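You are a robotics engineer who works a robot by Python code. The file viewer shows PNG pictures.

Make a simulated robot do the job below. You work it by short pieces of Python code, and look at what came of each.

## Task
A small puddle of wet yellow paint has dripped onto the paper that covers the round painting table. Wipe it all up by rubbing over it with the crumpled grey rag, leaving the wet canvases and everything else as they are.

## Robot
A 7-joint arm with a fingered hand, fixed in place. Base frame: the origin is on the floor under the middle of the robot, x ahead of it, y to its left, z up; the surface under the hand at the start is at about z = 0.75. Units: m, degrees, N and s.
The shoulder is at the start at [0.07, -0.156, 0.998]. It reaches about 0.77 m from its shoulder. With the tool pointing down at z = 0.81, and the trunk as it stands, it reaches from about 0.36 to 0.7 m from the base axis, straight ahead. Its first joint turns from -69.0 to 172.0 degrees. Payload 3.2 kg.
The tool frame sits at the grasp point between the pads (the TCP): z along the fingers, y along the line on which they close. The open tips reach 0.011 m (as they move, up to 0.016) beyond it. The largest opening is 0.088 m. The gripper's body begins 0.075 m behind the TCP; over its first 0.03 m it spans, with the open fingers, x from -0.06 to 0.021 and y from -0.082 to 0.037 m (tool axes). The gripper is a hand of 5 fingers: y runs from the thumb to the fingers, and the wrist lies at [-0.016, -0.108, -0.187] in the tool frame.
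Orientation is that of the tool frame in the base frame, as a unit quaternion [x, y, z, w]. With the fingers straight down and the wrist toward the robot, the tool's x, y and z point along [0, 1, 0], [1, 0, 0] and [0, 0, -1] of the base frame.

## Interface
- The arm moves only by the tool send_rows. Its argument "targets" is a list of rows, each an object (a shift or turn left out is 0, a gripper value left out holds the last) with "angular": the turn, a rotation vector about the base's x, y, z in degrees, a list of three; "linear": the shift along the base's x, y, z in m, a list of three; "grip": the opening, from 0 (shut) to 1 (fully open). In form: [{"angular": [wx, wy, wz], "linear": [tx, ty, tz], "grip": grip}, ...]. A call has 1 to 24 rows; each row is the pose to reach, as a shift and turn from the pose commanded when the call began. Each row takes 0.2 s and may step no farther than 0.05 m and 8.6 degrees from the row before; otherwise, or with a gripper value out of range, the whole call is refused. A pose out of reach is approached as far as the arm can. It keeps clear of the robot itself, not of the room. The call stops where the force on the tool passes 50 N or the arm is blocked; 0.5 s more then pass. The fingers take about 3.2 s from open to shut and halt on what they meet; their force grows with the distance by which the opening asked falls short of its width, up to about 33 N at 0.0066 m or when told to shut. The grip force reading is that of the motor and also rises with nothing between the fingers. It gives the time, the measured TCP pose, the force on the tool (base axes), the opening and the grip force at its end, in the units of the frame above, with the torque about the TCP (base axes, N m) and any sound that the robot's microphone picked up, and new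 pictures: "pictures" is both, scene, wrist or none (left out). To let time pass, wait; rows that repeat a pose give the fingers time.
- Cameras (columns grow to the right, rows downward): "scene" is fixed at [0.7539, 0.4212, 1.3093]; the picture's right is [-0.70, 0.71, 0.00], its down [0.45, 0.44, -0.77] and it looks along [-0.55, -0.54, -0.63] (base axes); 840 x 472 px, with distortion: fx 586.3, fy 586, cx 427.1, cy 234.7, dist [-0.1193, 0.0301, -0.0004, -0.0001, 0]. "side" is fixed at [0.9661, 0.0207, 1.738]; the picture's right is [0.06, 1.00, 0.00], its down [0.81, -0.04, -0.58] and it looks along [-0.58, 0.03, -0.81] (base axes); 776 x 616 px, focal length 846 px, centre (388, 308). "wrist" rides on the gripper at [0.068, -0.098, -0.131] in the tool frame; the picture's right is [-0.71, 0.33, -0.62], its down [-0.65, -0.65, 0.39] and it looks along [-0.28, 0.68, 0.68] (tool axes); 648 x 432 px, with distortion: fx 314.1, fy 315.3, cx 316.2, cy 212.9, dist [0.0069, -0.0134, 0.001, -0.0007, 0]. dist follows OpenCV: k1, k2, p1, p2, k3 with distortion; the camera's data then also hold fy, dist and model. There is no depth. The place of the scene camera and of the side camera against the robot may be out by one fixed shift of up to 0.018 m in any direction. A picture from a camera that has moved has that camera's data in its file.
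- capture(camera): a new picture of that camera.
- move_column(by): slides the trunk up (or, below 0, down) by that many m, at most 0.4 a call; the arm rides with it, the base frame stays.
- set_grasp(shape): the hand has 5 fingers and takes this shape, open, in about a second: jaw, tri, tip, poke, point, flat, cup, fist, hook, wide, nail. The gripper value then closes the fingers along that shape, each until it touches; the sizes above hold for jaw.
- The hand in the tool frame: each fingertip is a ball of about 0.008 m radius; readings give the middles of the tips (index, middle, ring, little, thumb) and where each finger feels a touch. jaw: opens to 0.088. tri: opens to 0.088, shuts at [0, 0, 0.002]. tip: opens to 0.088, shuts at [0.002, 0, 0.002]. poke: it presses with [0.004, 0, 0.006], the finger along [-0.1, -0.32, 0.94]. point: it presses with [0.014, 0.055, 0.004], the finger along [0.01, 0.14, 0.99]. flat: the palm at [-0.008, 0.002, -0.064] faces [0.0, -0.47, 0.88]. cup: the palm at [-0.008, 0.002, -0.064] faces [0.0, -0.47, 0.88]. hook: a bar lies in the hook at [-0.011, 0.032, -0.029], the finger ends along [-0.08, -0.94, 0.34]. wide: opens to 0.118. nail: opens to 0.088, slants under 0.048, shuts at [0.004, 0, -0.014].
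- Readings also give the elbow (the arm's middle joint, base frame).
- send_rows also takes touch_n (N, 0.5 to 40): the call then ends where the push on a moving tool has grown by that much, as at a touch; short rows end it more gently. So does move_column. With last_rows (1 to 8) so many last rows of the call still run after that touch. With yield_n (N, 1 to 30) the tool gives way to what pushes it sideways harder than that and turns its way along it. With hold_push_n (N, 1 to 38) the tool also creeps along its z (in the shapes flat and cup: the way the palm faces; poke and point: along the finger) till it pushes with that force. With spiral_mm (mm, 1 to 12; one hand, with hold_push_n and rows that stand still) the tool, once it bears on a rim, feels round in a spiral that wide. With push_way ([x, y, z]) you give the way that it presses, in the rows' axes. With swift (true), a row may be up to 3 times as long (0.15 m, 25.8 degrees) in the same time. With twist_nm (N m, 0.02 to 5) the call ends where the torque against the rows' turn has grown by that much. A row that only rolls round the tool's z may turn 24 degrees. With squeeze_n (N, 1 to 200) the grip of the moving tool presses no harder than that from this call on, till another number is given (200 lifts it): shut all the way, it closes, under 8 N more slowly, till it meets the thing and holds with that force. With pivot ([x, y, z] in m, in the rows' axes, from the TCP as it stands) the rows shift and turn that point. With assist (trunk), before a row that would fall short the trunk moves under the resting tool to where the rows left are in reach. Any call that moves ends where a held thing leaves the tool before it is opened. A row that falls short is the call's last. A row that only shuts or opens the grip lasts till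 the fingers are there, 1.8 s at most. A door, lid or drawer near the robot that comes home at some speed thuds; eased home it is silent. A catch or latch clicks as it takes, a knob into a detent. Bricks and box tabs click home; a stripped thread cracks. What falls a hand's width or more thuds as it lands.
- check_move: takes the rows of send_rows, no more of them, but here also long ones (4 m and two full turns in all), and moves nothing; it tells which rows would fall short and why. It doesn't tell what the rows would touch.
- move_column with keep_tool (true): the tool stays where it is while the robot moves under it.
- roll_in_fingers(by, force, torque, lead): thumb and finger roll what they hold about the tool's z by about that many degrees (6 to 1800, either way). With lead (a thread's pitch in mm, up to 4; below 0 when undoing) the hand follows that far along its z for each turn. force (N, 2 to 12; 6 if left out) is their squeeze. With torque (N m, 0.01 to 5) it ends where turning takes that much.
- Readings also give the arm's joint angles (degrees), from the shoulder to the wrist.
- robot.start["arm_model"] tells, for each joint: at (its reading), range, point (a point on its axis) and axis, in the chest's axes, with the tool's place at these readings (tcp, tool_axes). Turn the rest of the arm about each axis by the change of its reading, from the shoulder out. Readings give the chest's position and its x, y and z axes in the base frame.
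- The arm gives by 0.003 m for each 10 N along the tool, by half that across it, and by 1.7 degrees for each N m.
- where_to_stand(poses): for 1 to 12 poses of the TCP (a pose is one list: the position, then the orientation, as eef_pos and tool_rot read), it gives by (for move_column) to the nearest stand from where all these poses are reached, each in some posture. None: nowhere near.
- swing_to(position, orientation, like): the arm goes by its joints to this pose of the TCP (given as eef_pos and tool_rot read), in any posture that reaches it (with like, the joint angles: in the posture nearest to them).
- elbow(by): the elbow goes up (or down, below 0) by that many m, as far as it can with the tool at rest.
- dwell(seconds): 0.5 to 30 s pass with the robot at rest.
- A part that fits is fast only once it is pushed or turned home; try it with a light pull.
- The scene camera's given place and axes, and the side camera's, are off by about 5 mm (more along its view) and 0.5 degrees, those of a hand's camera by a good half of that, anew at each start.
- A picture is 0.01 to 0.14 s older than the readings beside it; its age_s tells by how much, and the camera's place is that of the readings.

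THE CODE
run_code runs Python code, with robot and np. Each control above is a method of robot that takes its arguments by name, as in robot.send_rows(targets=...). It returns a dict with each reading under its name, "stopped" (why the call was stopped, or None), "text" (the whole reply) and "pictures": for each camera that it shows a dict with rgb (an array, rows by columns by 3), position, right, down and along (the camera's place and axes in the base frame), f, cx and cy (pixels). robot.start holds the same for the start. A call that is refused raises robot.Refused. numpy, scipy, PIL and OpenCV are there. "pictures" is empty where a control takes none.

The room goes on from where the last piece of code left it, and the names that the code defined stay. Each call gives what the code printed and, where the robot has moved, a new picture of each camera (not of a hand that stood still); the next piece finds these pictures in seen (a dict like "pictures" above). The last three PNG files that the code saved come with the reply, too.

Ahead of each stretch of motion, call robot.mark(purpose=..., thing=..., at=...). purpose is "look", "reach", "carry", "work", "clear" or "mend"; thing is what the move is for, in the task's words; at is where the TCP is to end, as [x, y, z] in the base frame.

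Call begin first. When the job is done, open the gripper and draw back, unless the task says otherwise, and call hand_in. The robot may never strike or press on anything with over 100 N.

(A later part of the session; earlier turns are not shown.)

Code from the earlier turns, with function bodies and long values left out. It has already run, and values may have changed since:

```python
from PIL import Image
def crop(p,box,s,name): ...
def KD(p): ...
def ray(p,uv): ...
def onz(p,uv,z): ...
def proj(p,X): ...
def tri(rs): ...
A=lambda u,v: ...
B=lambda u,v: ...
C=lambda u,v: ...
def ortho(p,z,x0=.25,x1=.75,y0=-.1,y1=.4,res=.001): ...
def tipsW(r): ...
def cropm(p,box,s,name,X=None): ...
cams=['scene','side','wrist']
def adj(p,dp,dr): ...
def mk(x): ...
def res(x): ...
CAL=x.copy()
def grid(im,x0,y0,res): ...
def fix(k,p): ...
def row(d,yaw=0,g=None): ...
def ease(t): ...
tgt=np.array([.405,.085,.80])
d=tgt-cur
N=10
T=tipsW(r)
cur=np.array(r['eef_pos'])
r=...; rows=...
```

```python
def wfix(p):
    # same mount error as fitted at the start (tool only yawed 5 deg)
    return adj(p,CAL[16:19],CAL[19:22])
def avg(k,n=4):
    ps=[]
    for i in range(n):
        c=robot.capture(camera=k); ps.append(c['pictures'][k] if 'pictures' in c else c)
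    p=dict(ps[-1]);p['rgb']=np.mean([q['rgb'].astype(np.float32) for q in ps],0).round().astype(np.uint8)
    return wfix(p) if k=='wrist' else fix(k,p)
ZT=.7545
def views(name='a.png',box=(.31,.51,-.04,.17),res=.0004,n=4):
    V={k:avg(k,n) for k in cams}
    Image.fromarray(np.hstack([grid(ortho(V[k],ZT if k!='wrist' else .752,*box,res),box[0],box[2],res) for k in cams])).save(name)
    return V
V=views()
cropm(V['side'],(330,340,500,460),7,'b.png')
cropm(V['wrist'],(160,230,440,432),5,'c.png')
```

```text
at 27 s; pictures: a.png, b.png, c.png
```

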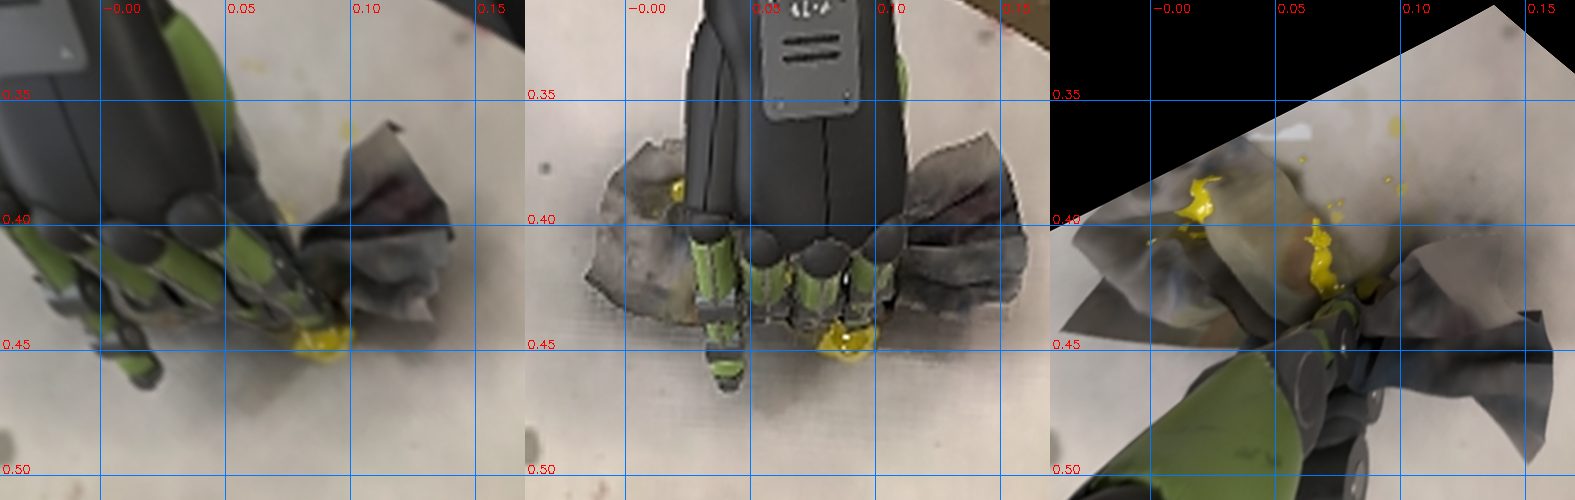

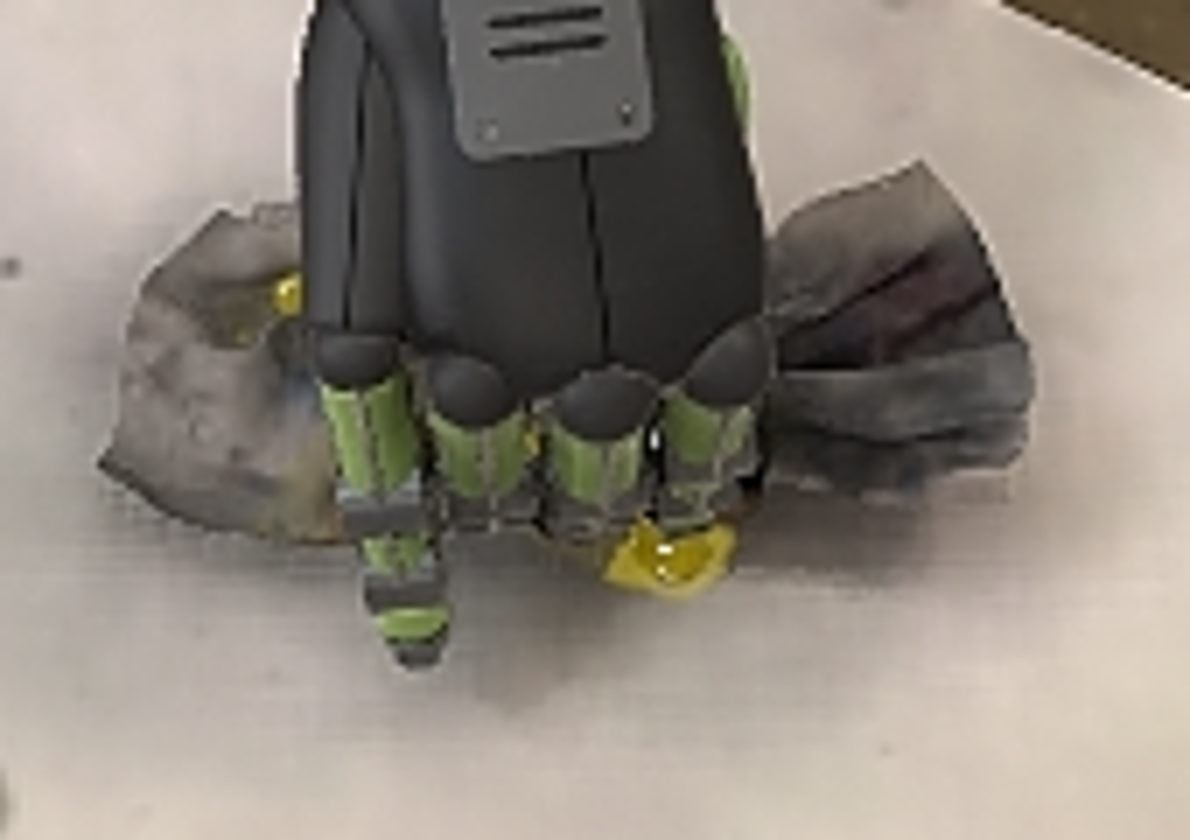

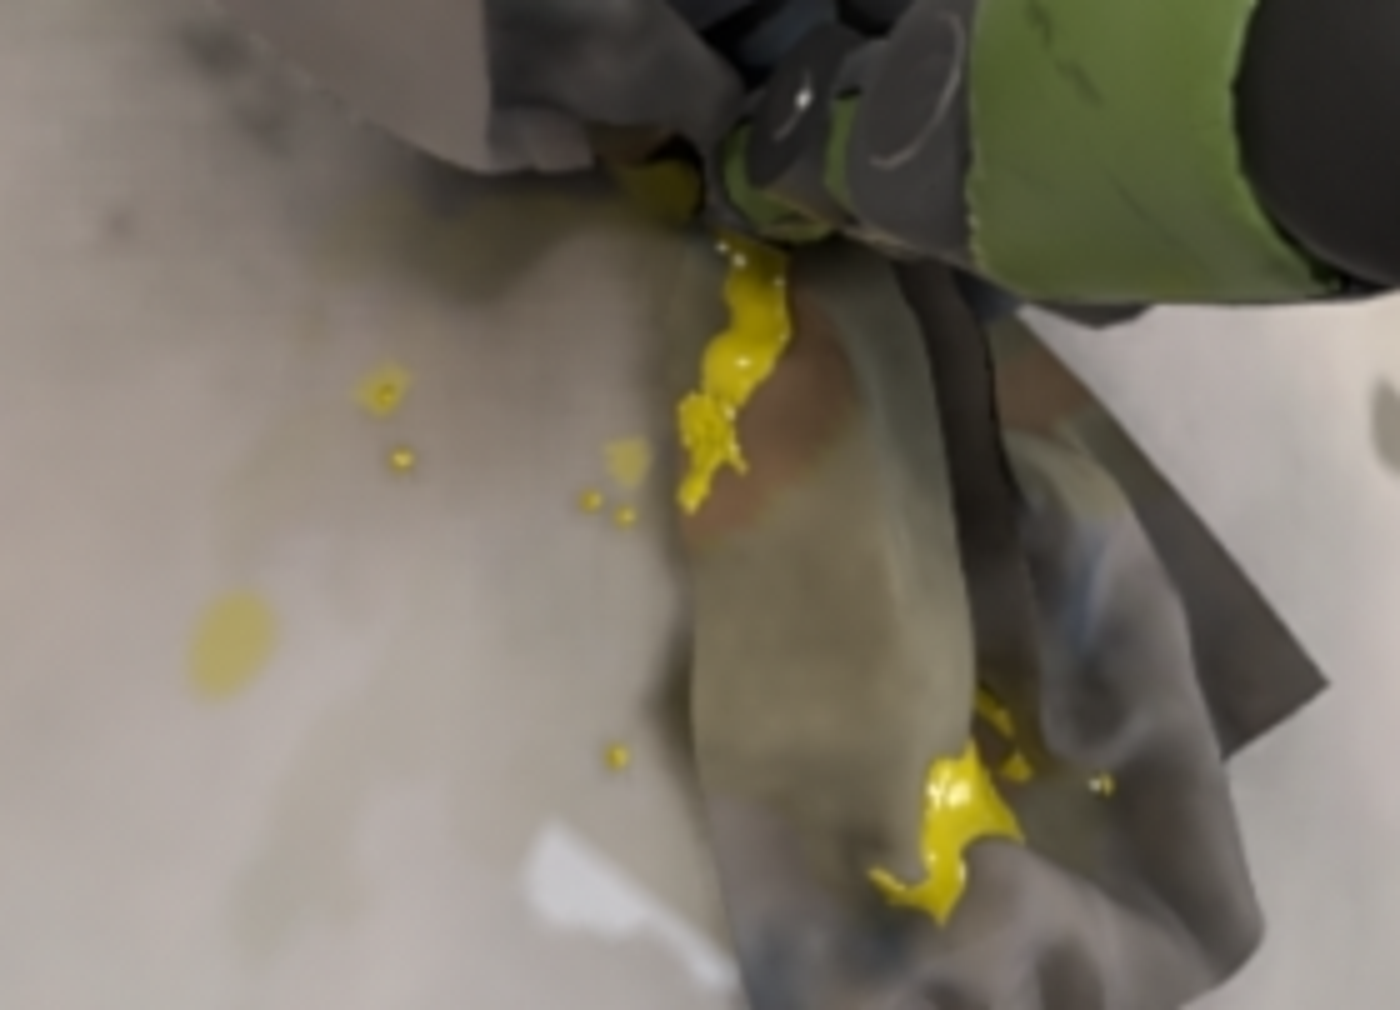

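```python
cur=np.array(r['eef_pos']);tgt=np.array([.466,.125,.792]);d=tgt-cur
N=6;rows=[]
for i in range(1,N+1):
    t=i/N;e=ease(max(0,(t-.25)/.75));ez=ease(min(1,t*2))
    rows.append(row([d[0]*e,d[1]*e,d[2]*ez]))
robot.mark(purpose='work',thing='puddle of wet yellow paint',at=[.466,.125,.765])
r=robot.send_rows(targets=rows);print(r['text'])
V=views(box=(.30,.52,-.06,.17),n=1)
```

```text
t: 28.9
eef_pos: [0.4633, 0.1252, 0.791]
tool_rot: [0.676, 0.737, 0.0, -0.001]
ft_force: [0.5, 0.3, -0.8]
ft_torque: [0.01, 0.0, -0.01]
grip_width: 0.0002
grasp_force: 32.2
shape: jaw
fingertips: [[0.0079, 0.0134, 0.0024], [-0.0105, 0.0068, 0.0058], [-0.028, 0.0078, 0.0], [-0.0451, 0.0431, -0.0178], [0.0007, -0.0001, -0.0002]]
joint angles: [124.0, 5.3, 57.0, 103.9, 77.1, 55.7, -80.7]
elbow: [0.2869, -0.1563, 1.1263]
joints allow a turn about the tool's z of: [70.0, -50.0]
trunk travel left (down, up): [-0.624, 0.216]
chest position: [0.0001, -0.0008, 0.9978]
chest axes: [[1.0, 0.0, -0.0008], [0.0, 1.0, 0.0003], [0.0008, -0.0003, 1.0]]
at 29 s; pictures: scene, wrist, side, a.png
```

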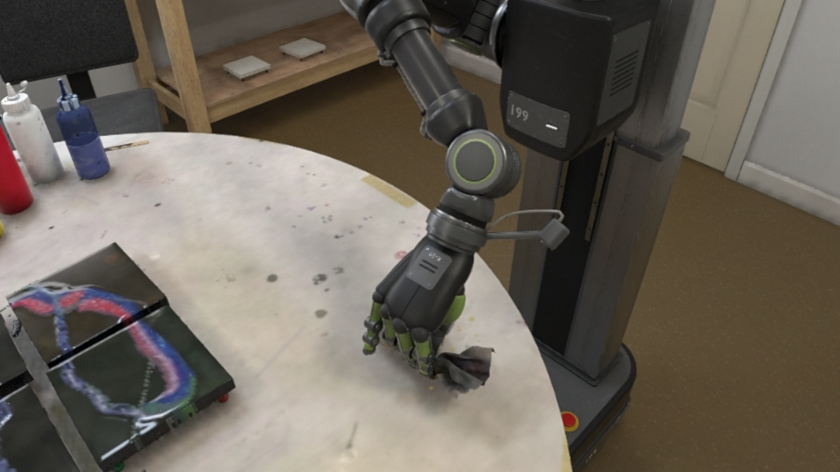

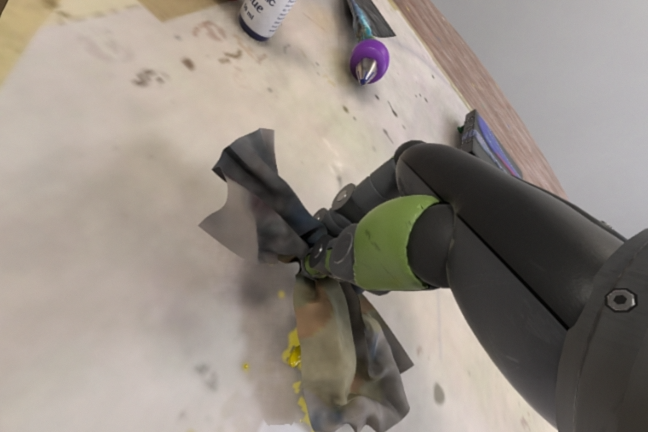

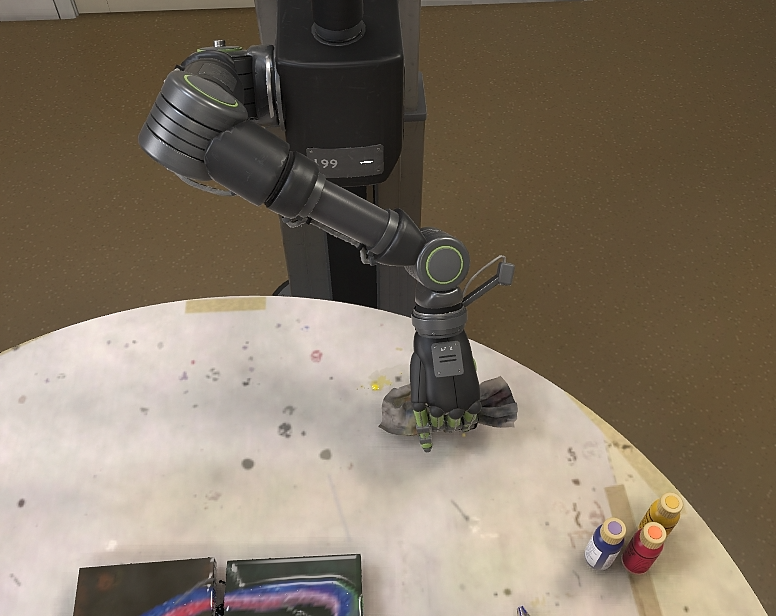

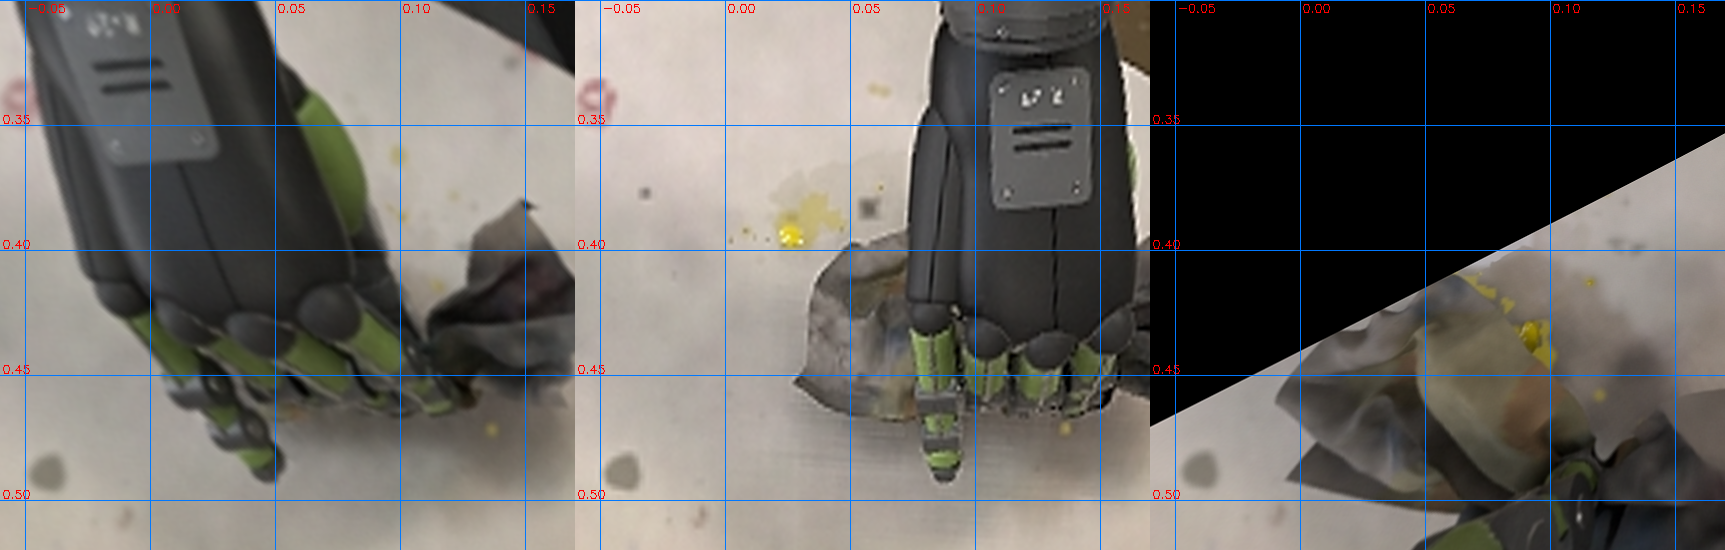

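```python
def rowa(d,ang,g=None):
    q=row(d,0,g);q['angular']=[float(a) for a in ang];return q
ax=np.array([np.cos(np.radians(5)),np.sin(np.radians(5)),0])
rows=[rowa([0,.004*min(1,i/4),-.005*i],ax*12*min(1,i/4)) for i in range(1,8)]
print(robot.check_move(targets=rows)['text'])
robot.mark(purpose='work',thing='puddle of wet yellow paint',at=[.464,.129,.765])
r=robot.send_rows(targets=rows,touch_n=2.5);print(r['text'])
def wipe(path,push=4,pics=None):
    global r
    robot.mark(purpose='work',thing='puddle of wet yellow paint',at=[float(path[-1][0]),float(path[-1][1]),.765])
    for s in range(0,len(path),24):
        cur=np.array(r['eef_pos']) if s==0 else path[s-1]
        r=robot.send_rows(targets=[row([p[0]-cur[0],p[1]-cur[1],0]) for p in path[s:s+24]],hold_push_n=push)
        print(r['t'],r['eef_pos'],r['ft_force'],r['grip_width'],r['stopped'])
        if r['stopped']:break
c0=np.array(r['eef_pos'][:2])
if r['eef_pos'][2]<.775:
    wipe([c0+np.array([-.012,-.008])*i/24+min(1,i/4)*.009*np.array([np.cos(2*np.pi*i/10),np.sin(2*np.pi*i/10)]) for i in range(1,25)])
V=views(box=(.30,.52,-.06,.17),n=1)
cropm(V['wrist'],(160,200,460,432),4,'c.png')
```

```text
every row is in reach
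fingertips at the last pose, as now bent (base frame): [[0.477, 0.138, 0.754], [0.473, 0.121, 0.746], [0.474, 0.102, 0.748], [0.512, 0.085, 0.762], [0.465, 0.13, 0.754]]
t: 30.9
eef_pos: [0.4658, 0.128, 0.7681]
tool_rot: [0.672, 0.733, 0.071, -0.08]
ft_force: [-0.1, 0.2, -0.2]
ft_torque: [0.0, -0.02, -0.01]
grip_width: 0.0002
grasp_force: 32.9
shape: jaw
fingertips: [[0.0079, 0.0134, 0.0024], [-0.0105, 0.0068, 0.0058], [-0.028, 0.0078, 0.0], [-0.0451, 0.0431, -0.0178], [-0.0005, -0.0001, 0.0005]]
joint angles: [120.1, 11.7, 53.9, 108.6, 64.4, 45.4, -68.5]
elbow: [0.2953, -0.1829, 1.1103]
joints allow a turn about the tool's z of: [100.0, -150.0]
trunk travel left (down, up): [-0.624, 0.216]
chest position: [0.0, -0.001, 0.9978]
chest axes: [[1.0, 0.0, -0.0006], [0.0, 1.0, 0.0005], [0.0006, -0.0005, 1.0]]
stopped in row 6: the force on the tool changed by as much as was asked; the commanded pose now lies on the row's line, as far along as the tool got
36.5 [0.4474, 0.1266, 0.7674] [0.9, -0.2, 2.9] 0.0015 None
at 37 s; pictures: scene, wrist, side, a.png, c.png
```

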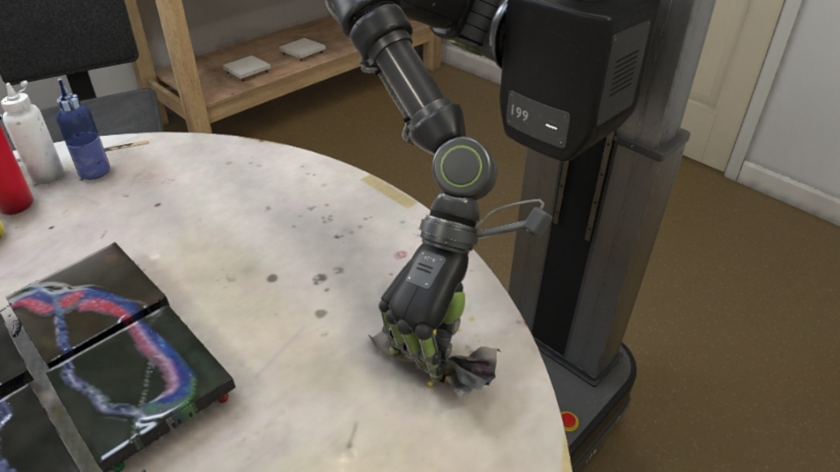

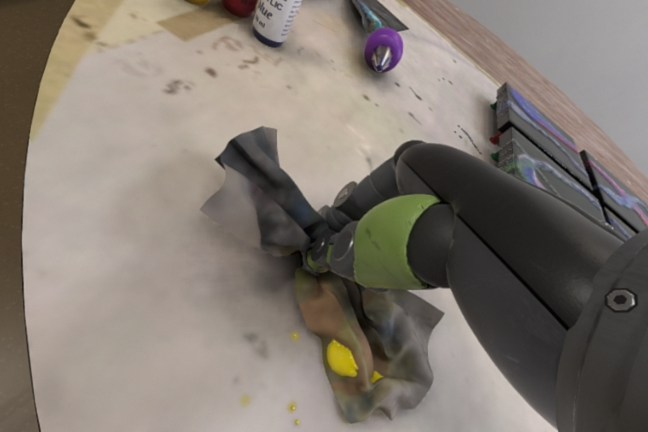

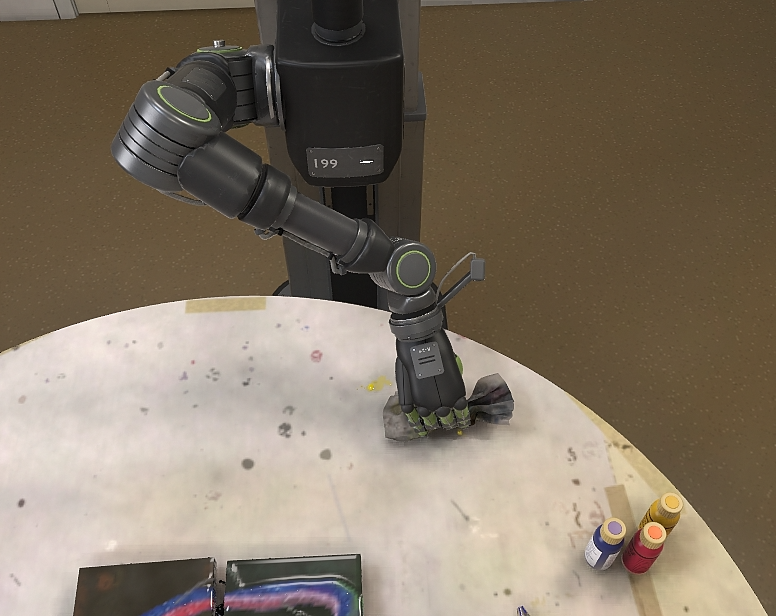

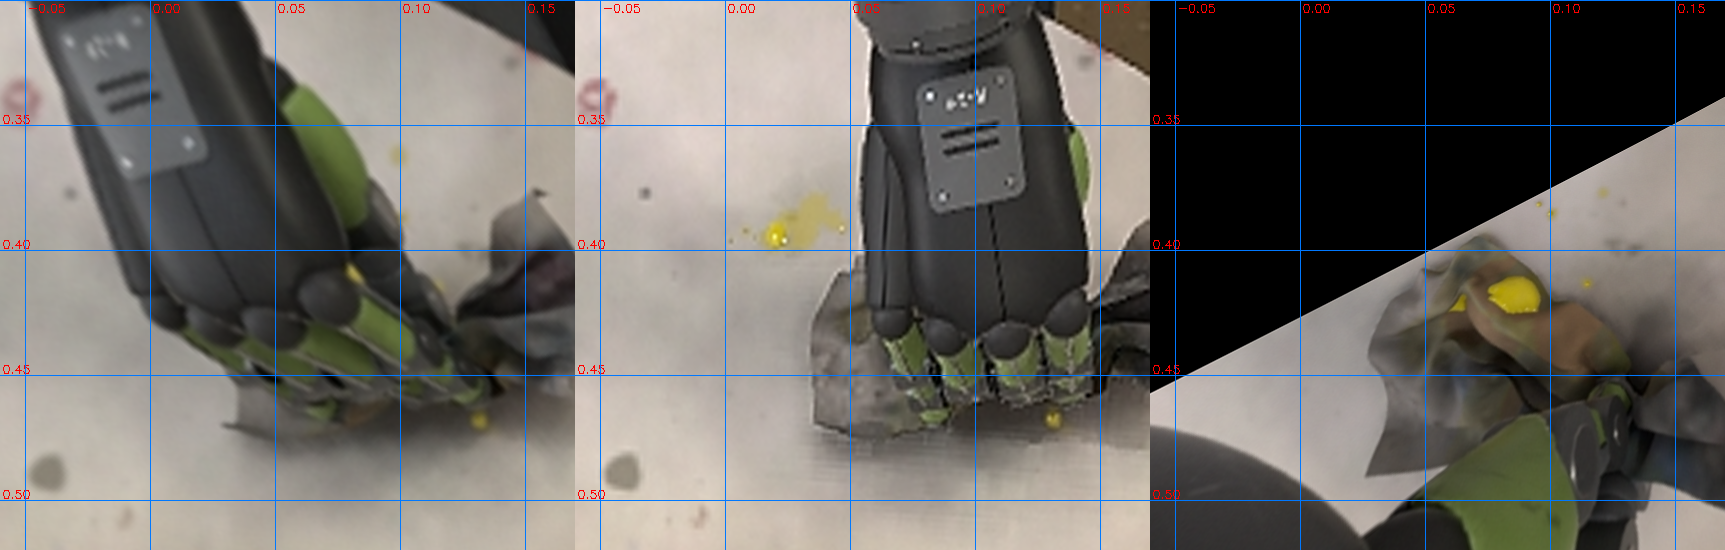

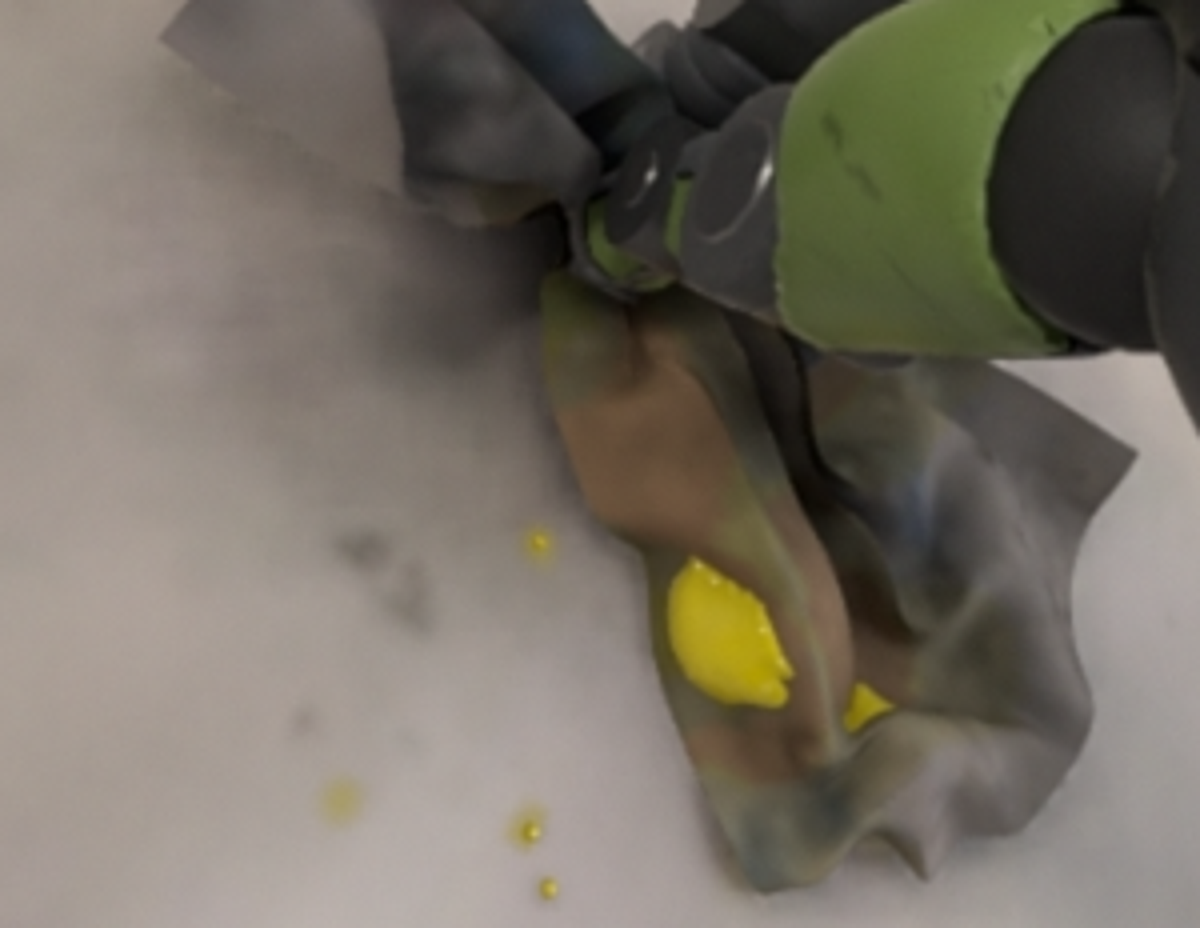

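```python
import time
ims=[]
for i in range(4):
    time.sleep(1.5)
    c=robot.capture(camera='wrist');p=c['pictures']['wrist'];print(c.get('t'),c['text'][:60])
    ims.append(np.array(Image.fromarray(p['rgb']).crop((260,240,450,432)).resize((475,480),Image.BICUBIC)))
Image.fromarray(np.hstack(ims)).save('a.png')
```

```text
None taken
None taken
None taken
None taken
at 37 s; pictures: a.png
```

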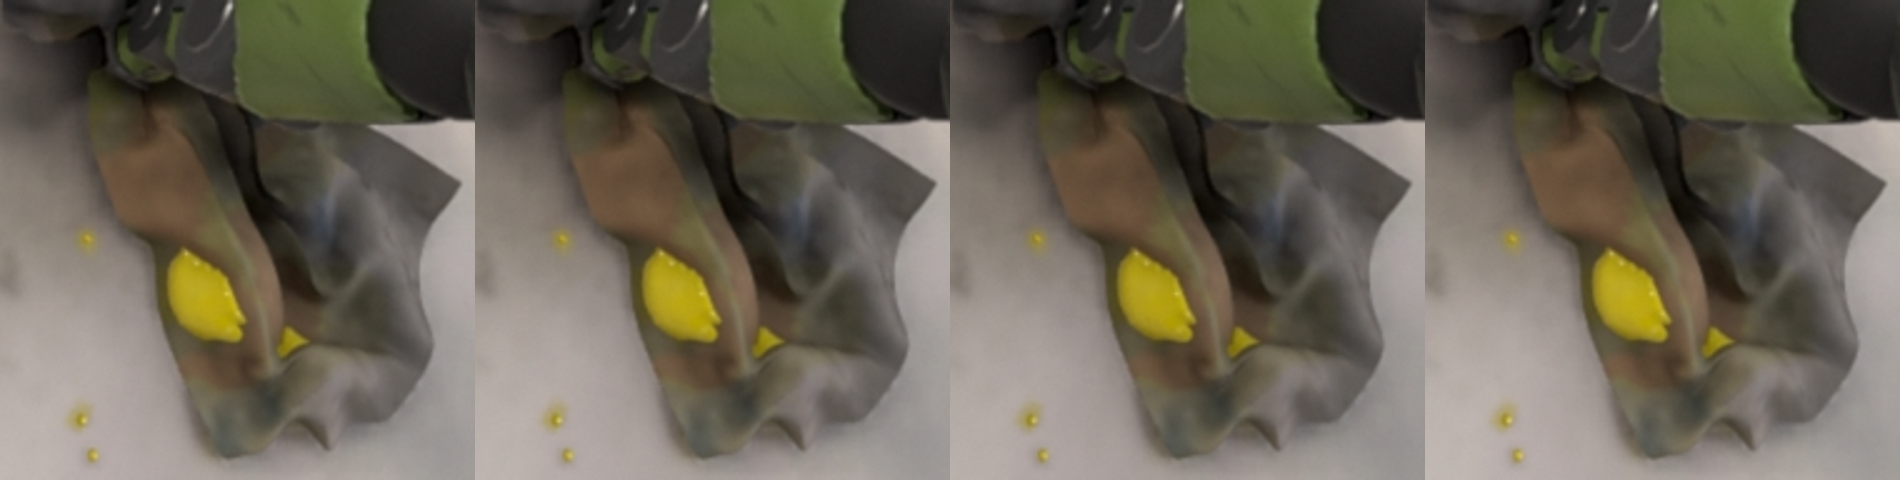

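```python
c0=np.array(r['eef_pos'][:2]);c1=np.array([.412,.138])
a0=2*np.pi*24/10
wipe([c0+(c1-c0)*ease(min(1,i/14))+min(1,i/4)*.008*np.array([np.cos(a0+2*np.pi*i/10),np.sin(a0+2*np.pi*i/10)]) for i in range(1,25)])
V=views(box=(.30,.52,-.06,.17),n=1)
cropm(V['wrist'],(160,200,460,432),4,'c.png')
```

```text
42.5 [0.4107, 0.131, 0.7692] [-1.4, 1.8, 5.2] 0.0015 None
at 44 s; pictures: scene, wrist, side, a.png, c.png
```

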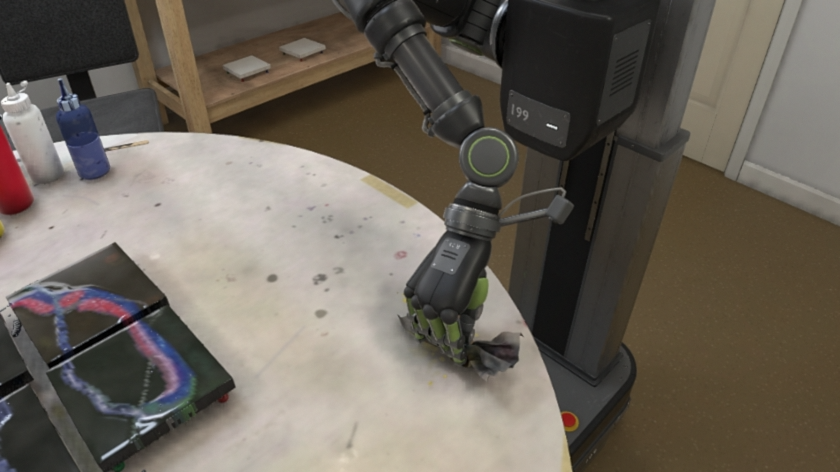

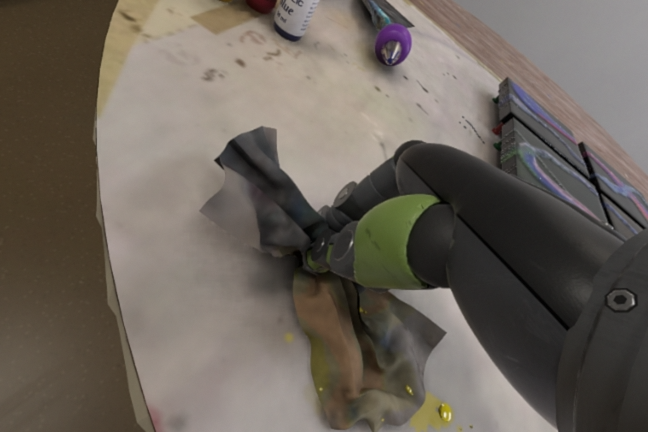

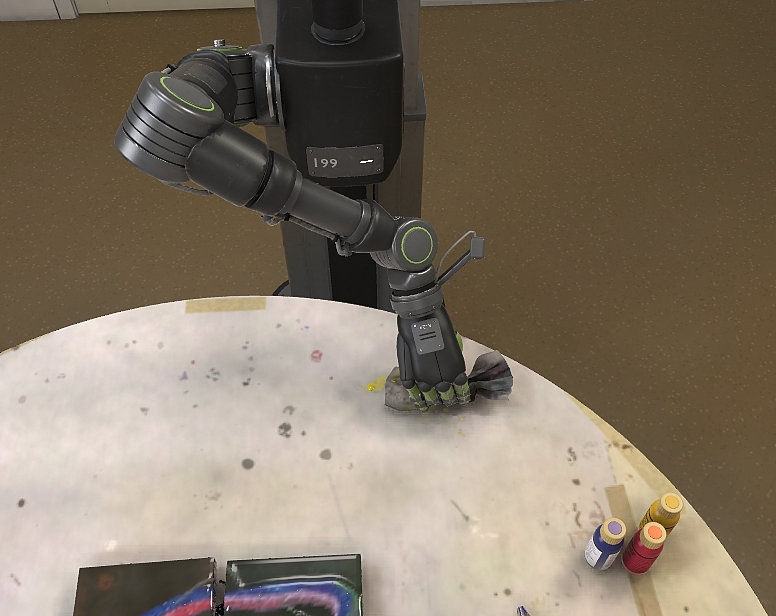

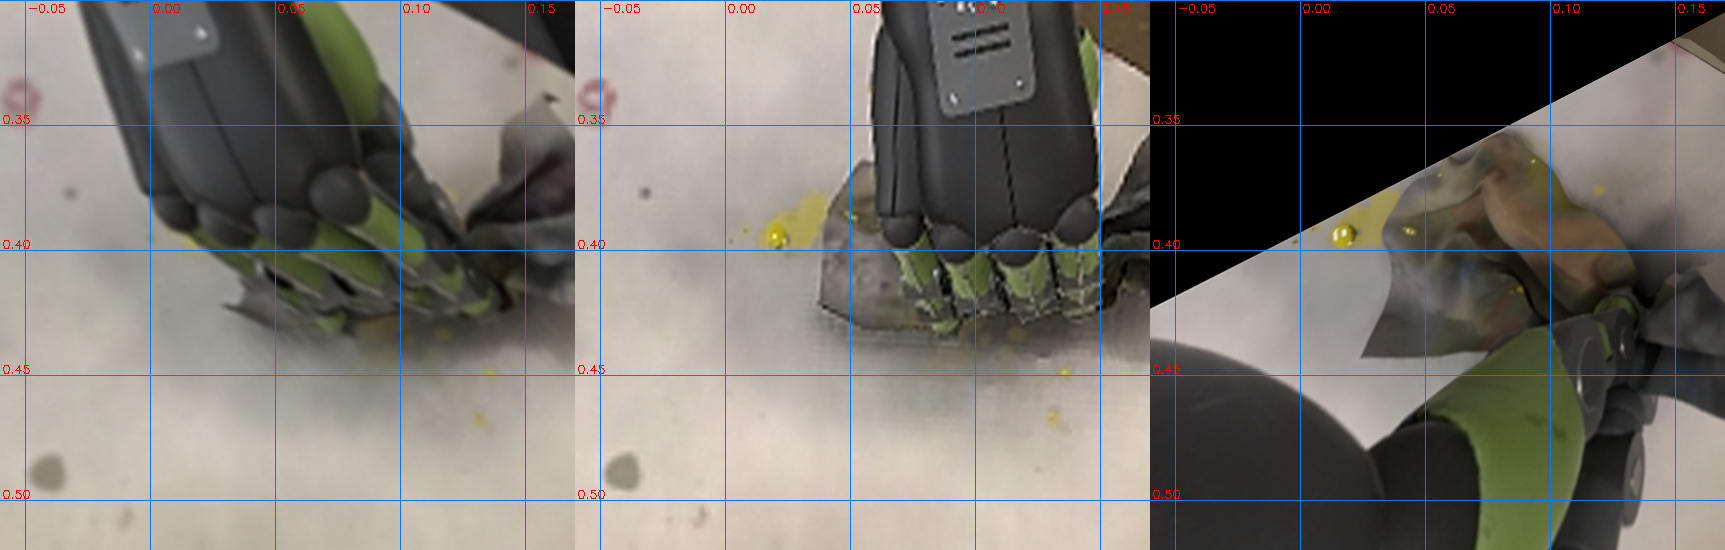

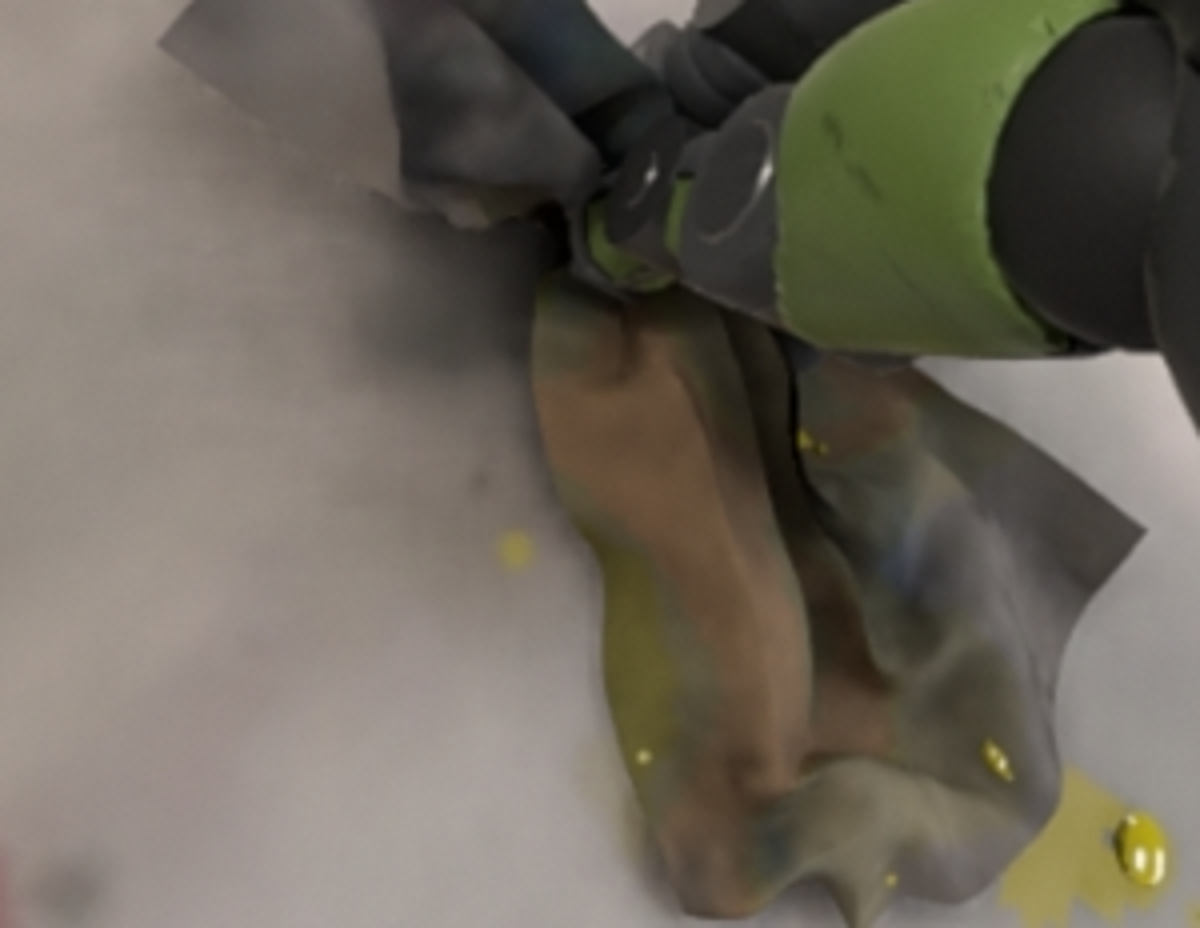

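```python
def scrub(way,speed=.02,rad=.009,per=8,ph=0,hold=0):
    c0=np.array(r['eef_pos'][:2]);Wp=np.vstack([c0,way])
    L=np.r_[0,np.cumsum(np.linalg.norm(np.diff(Wp,axis=0),axis=1))]
    n=int(np.ceil(L[-1]/speed/.2));out=[]
    for i in range(1,n+hold+1):
        s=L[-1]*min(1,i/n);c=np.array([np.interp(s,L,Wp[:,0]),np.interp(s,L,Wp[:,1])])
        a=ph+2*np.pi*i/per
        out.append(c+min(1,i/4,(n+hold-i)/3)*rad*np.array([np.cos(a),np.sin(a)]))
    return out
path=scrub([[.398,.075],[.398,.045]],speed=.015,per=10,hold=16);print(len(path))
wipe(path)
V=views(box=(.30,.52,-.06,.17),n=1)
cropm(V['wrist'],(100,130,460,432),4,'c.png')
```

```text
46
48.9 [0.3936, 0.0677, 0.7675] [0.4, 0.8, 4.8] 0.0015 None
54.2 [0.3984, 0.0431, 0.769] [-2.6, -0.1, 6.2] 0.0015 None
at 56 s; pictures: scene, wrist, side, a.png, c.png
```

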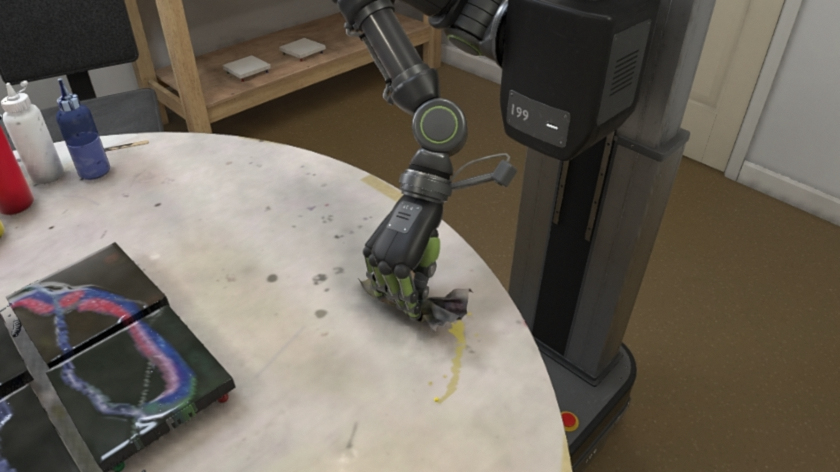

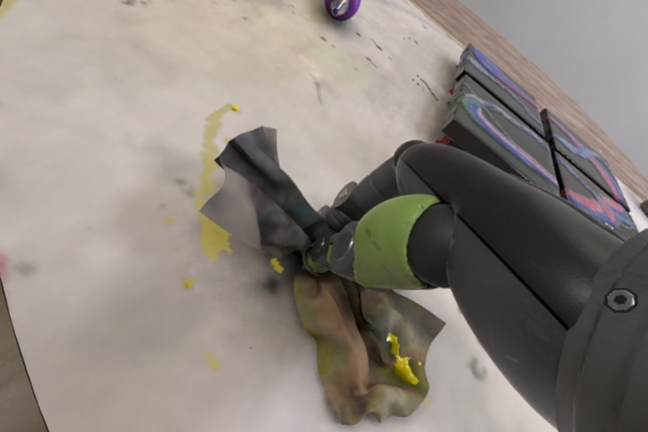

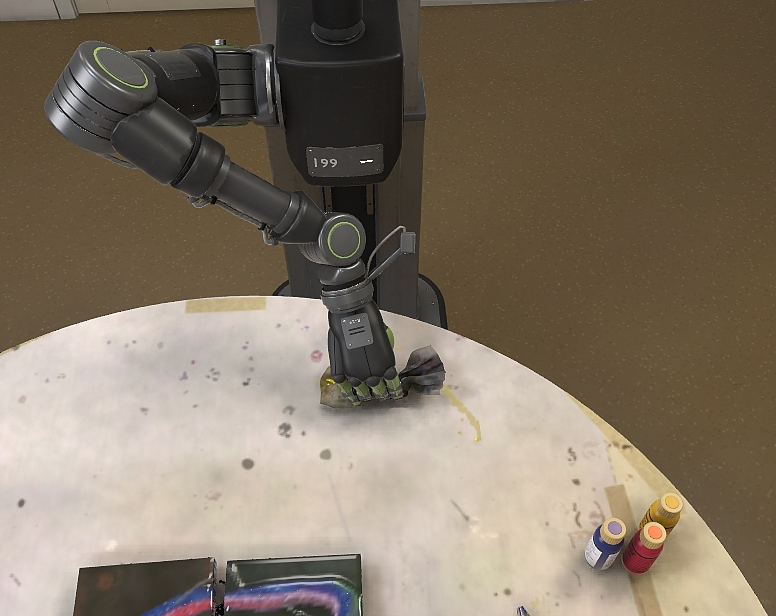

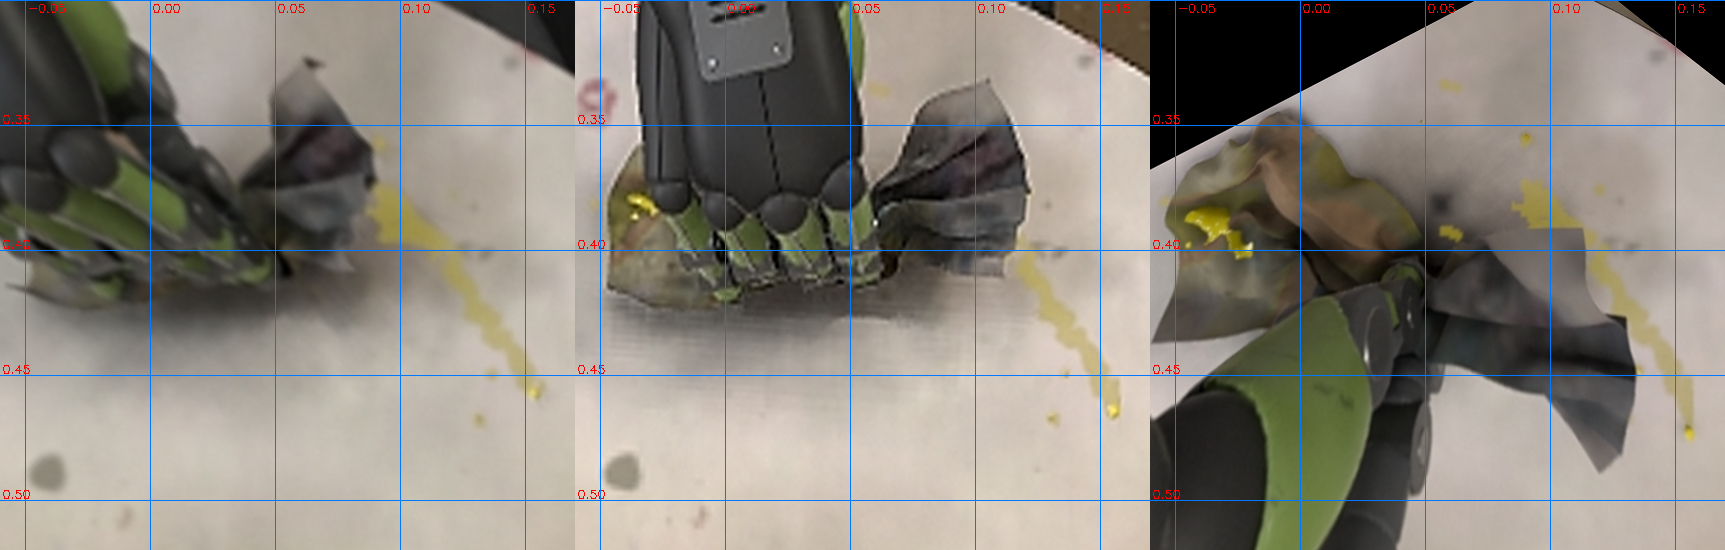

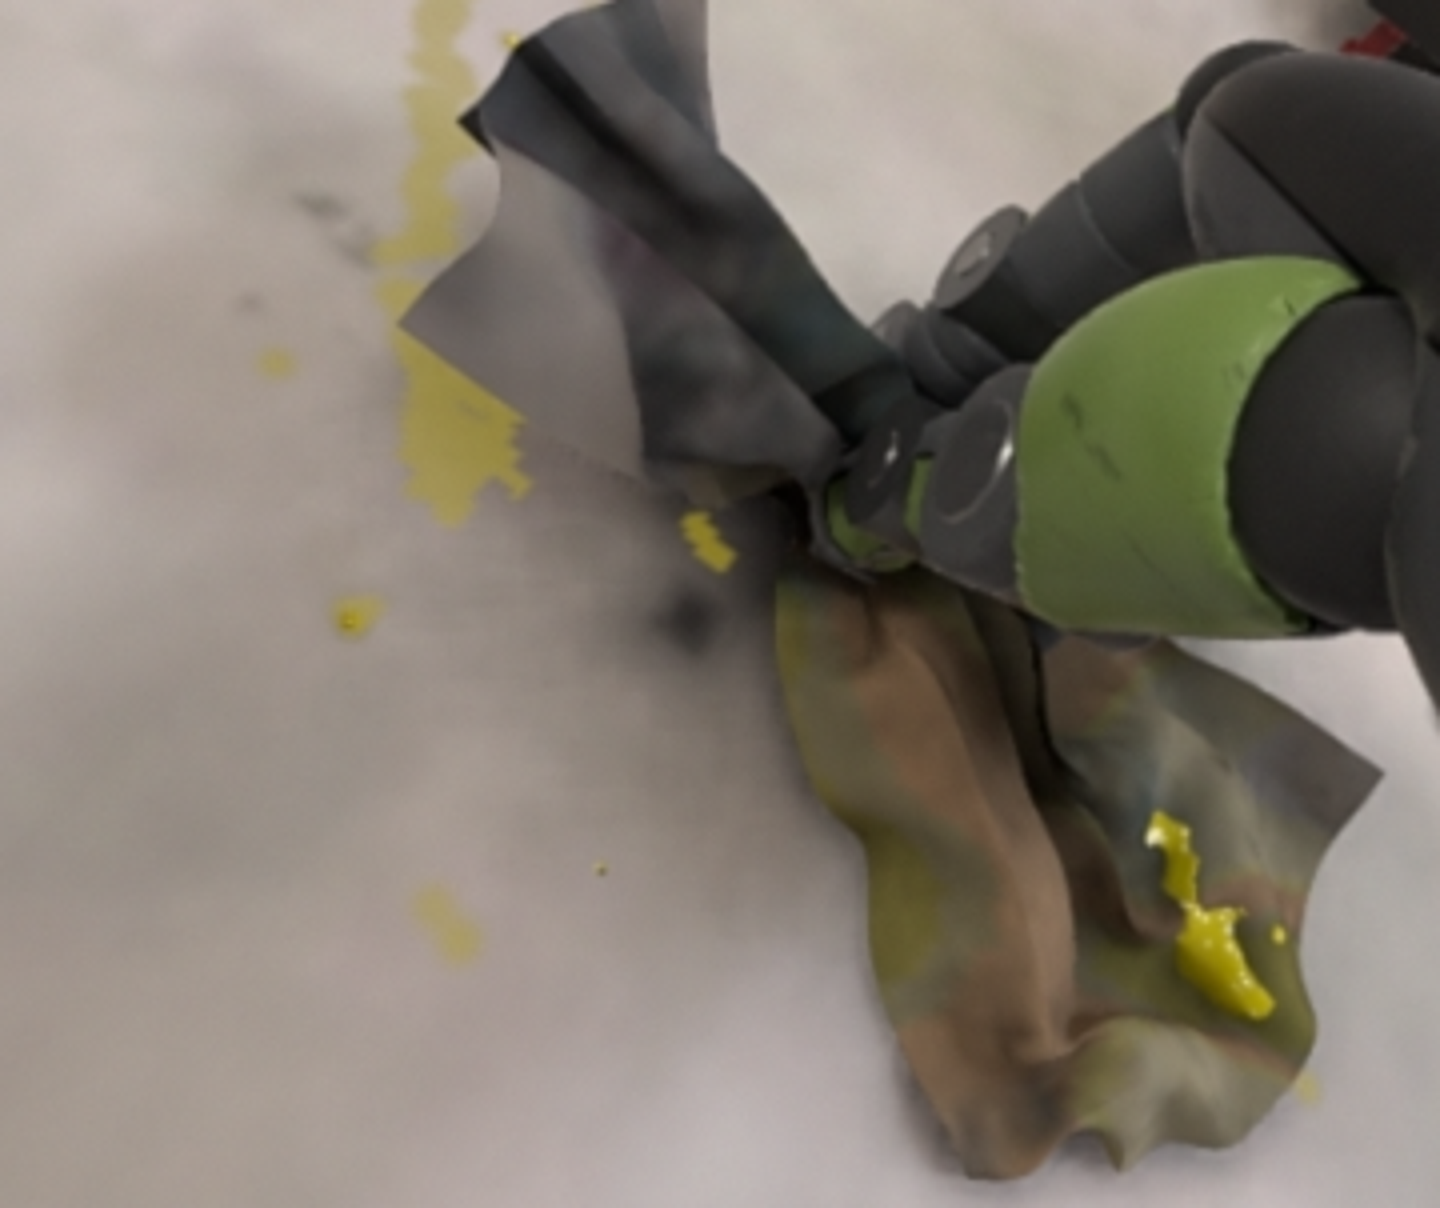

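```python
robot.mark(purpose='work',thing='puddle of wet yellow paint',at=[float(a) for a in r['eef_pos']])
r=robot.dwell(seconds=4);print(r['t'],r['eef_pos'],r['ft_force'])
BOX=(.30,.58,-.09,.21)
V=views(box=BOX,res=.0005,n=1)
cropm(V['wrist'],(100,30,460,432),3,'c.png')
```

```text
60.8 [0.3984, 0.0431, 0.769] [-1.5, 1.0, 6.0]
at 62 s; pictures: scene, wrist, side, a.png, c.png
```

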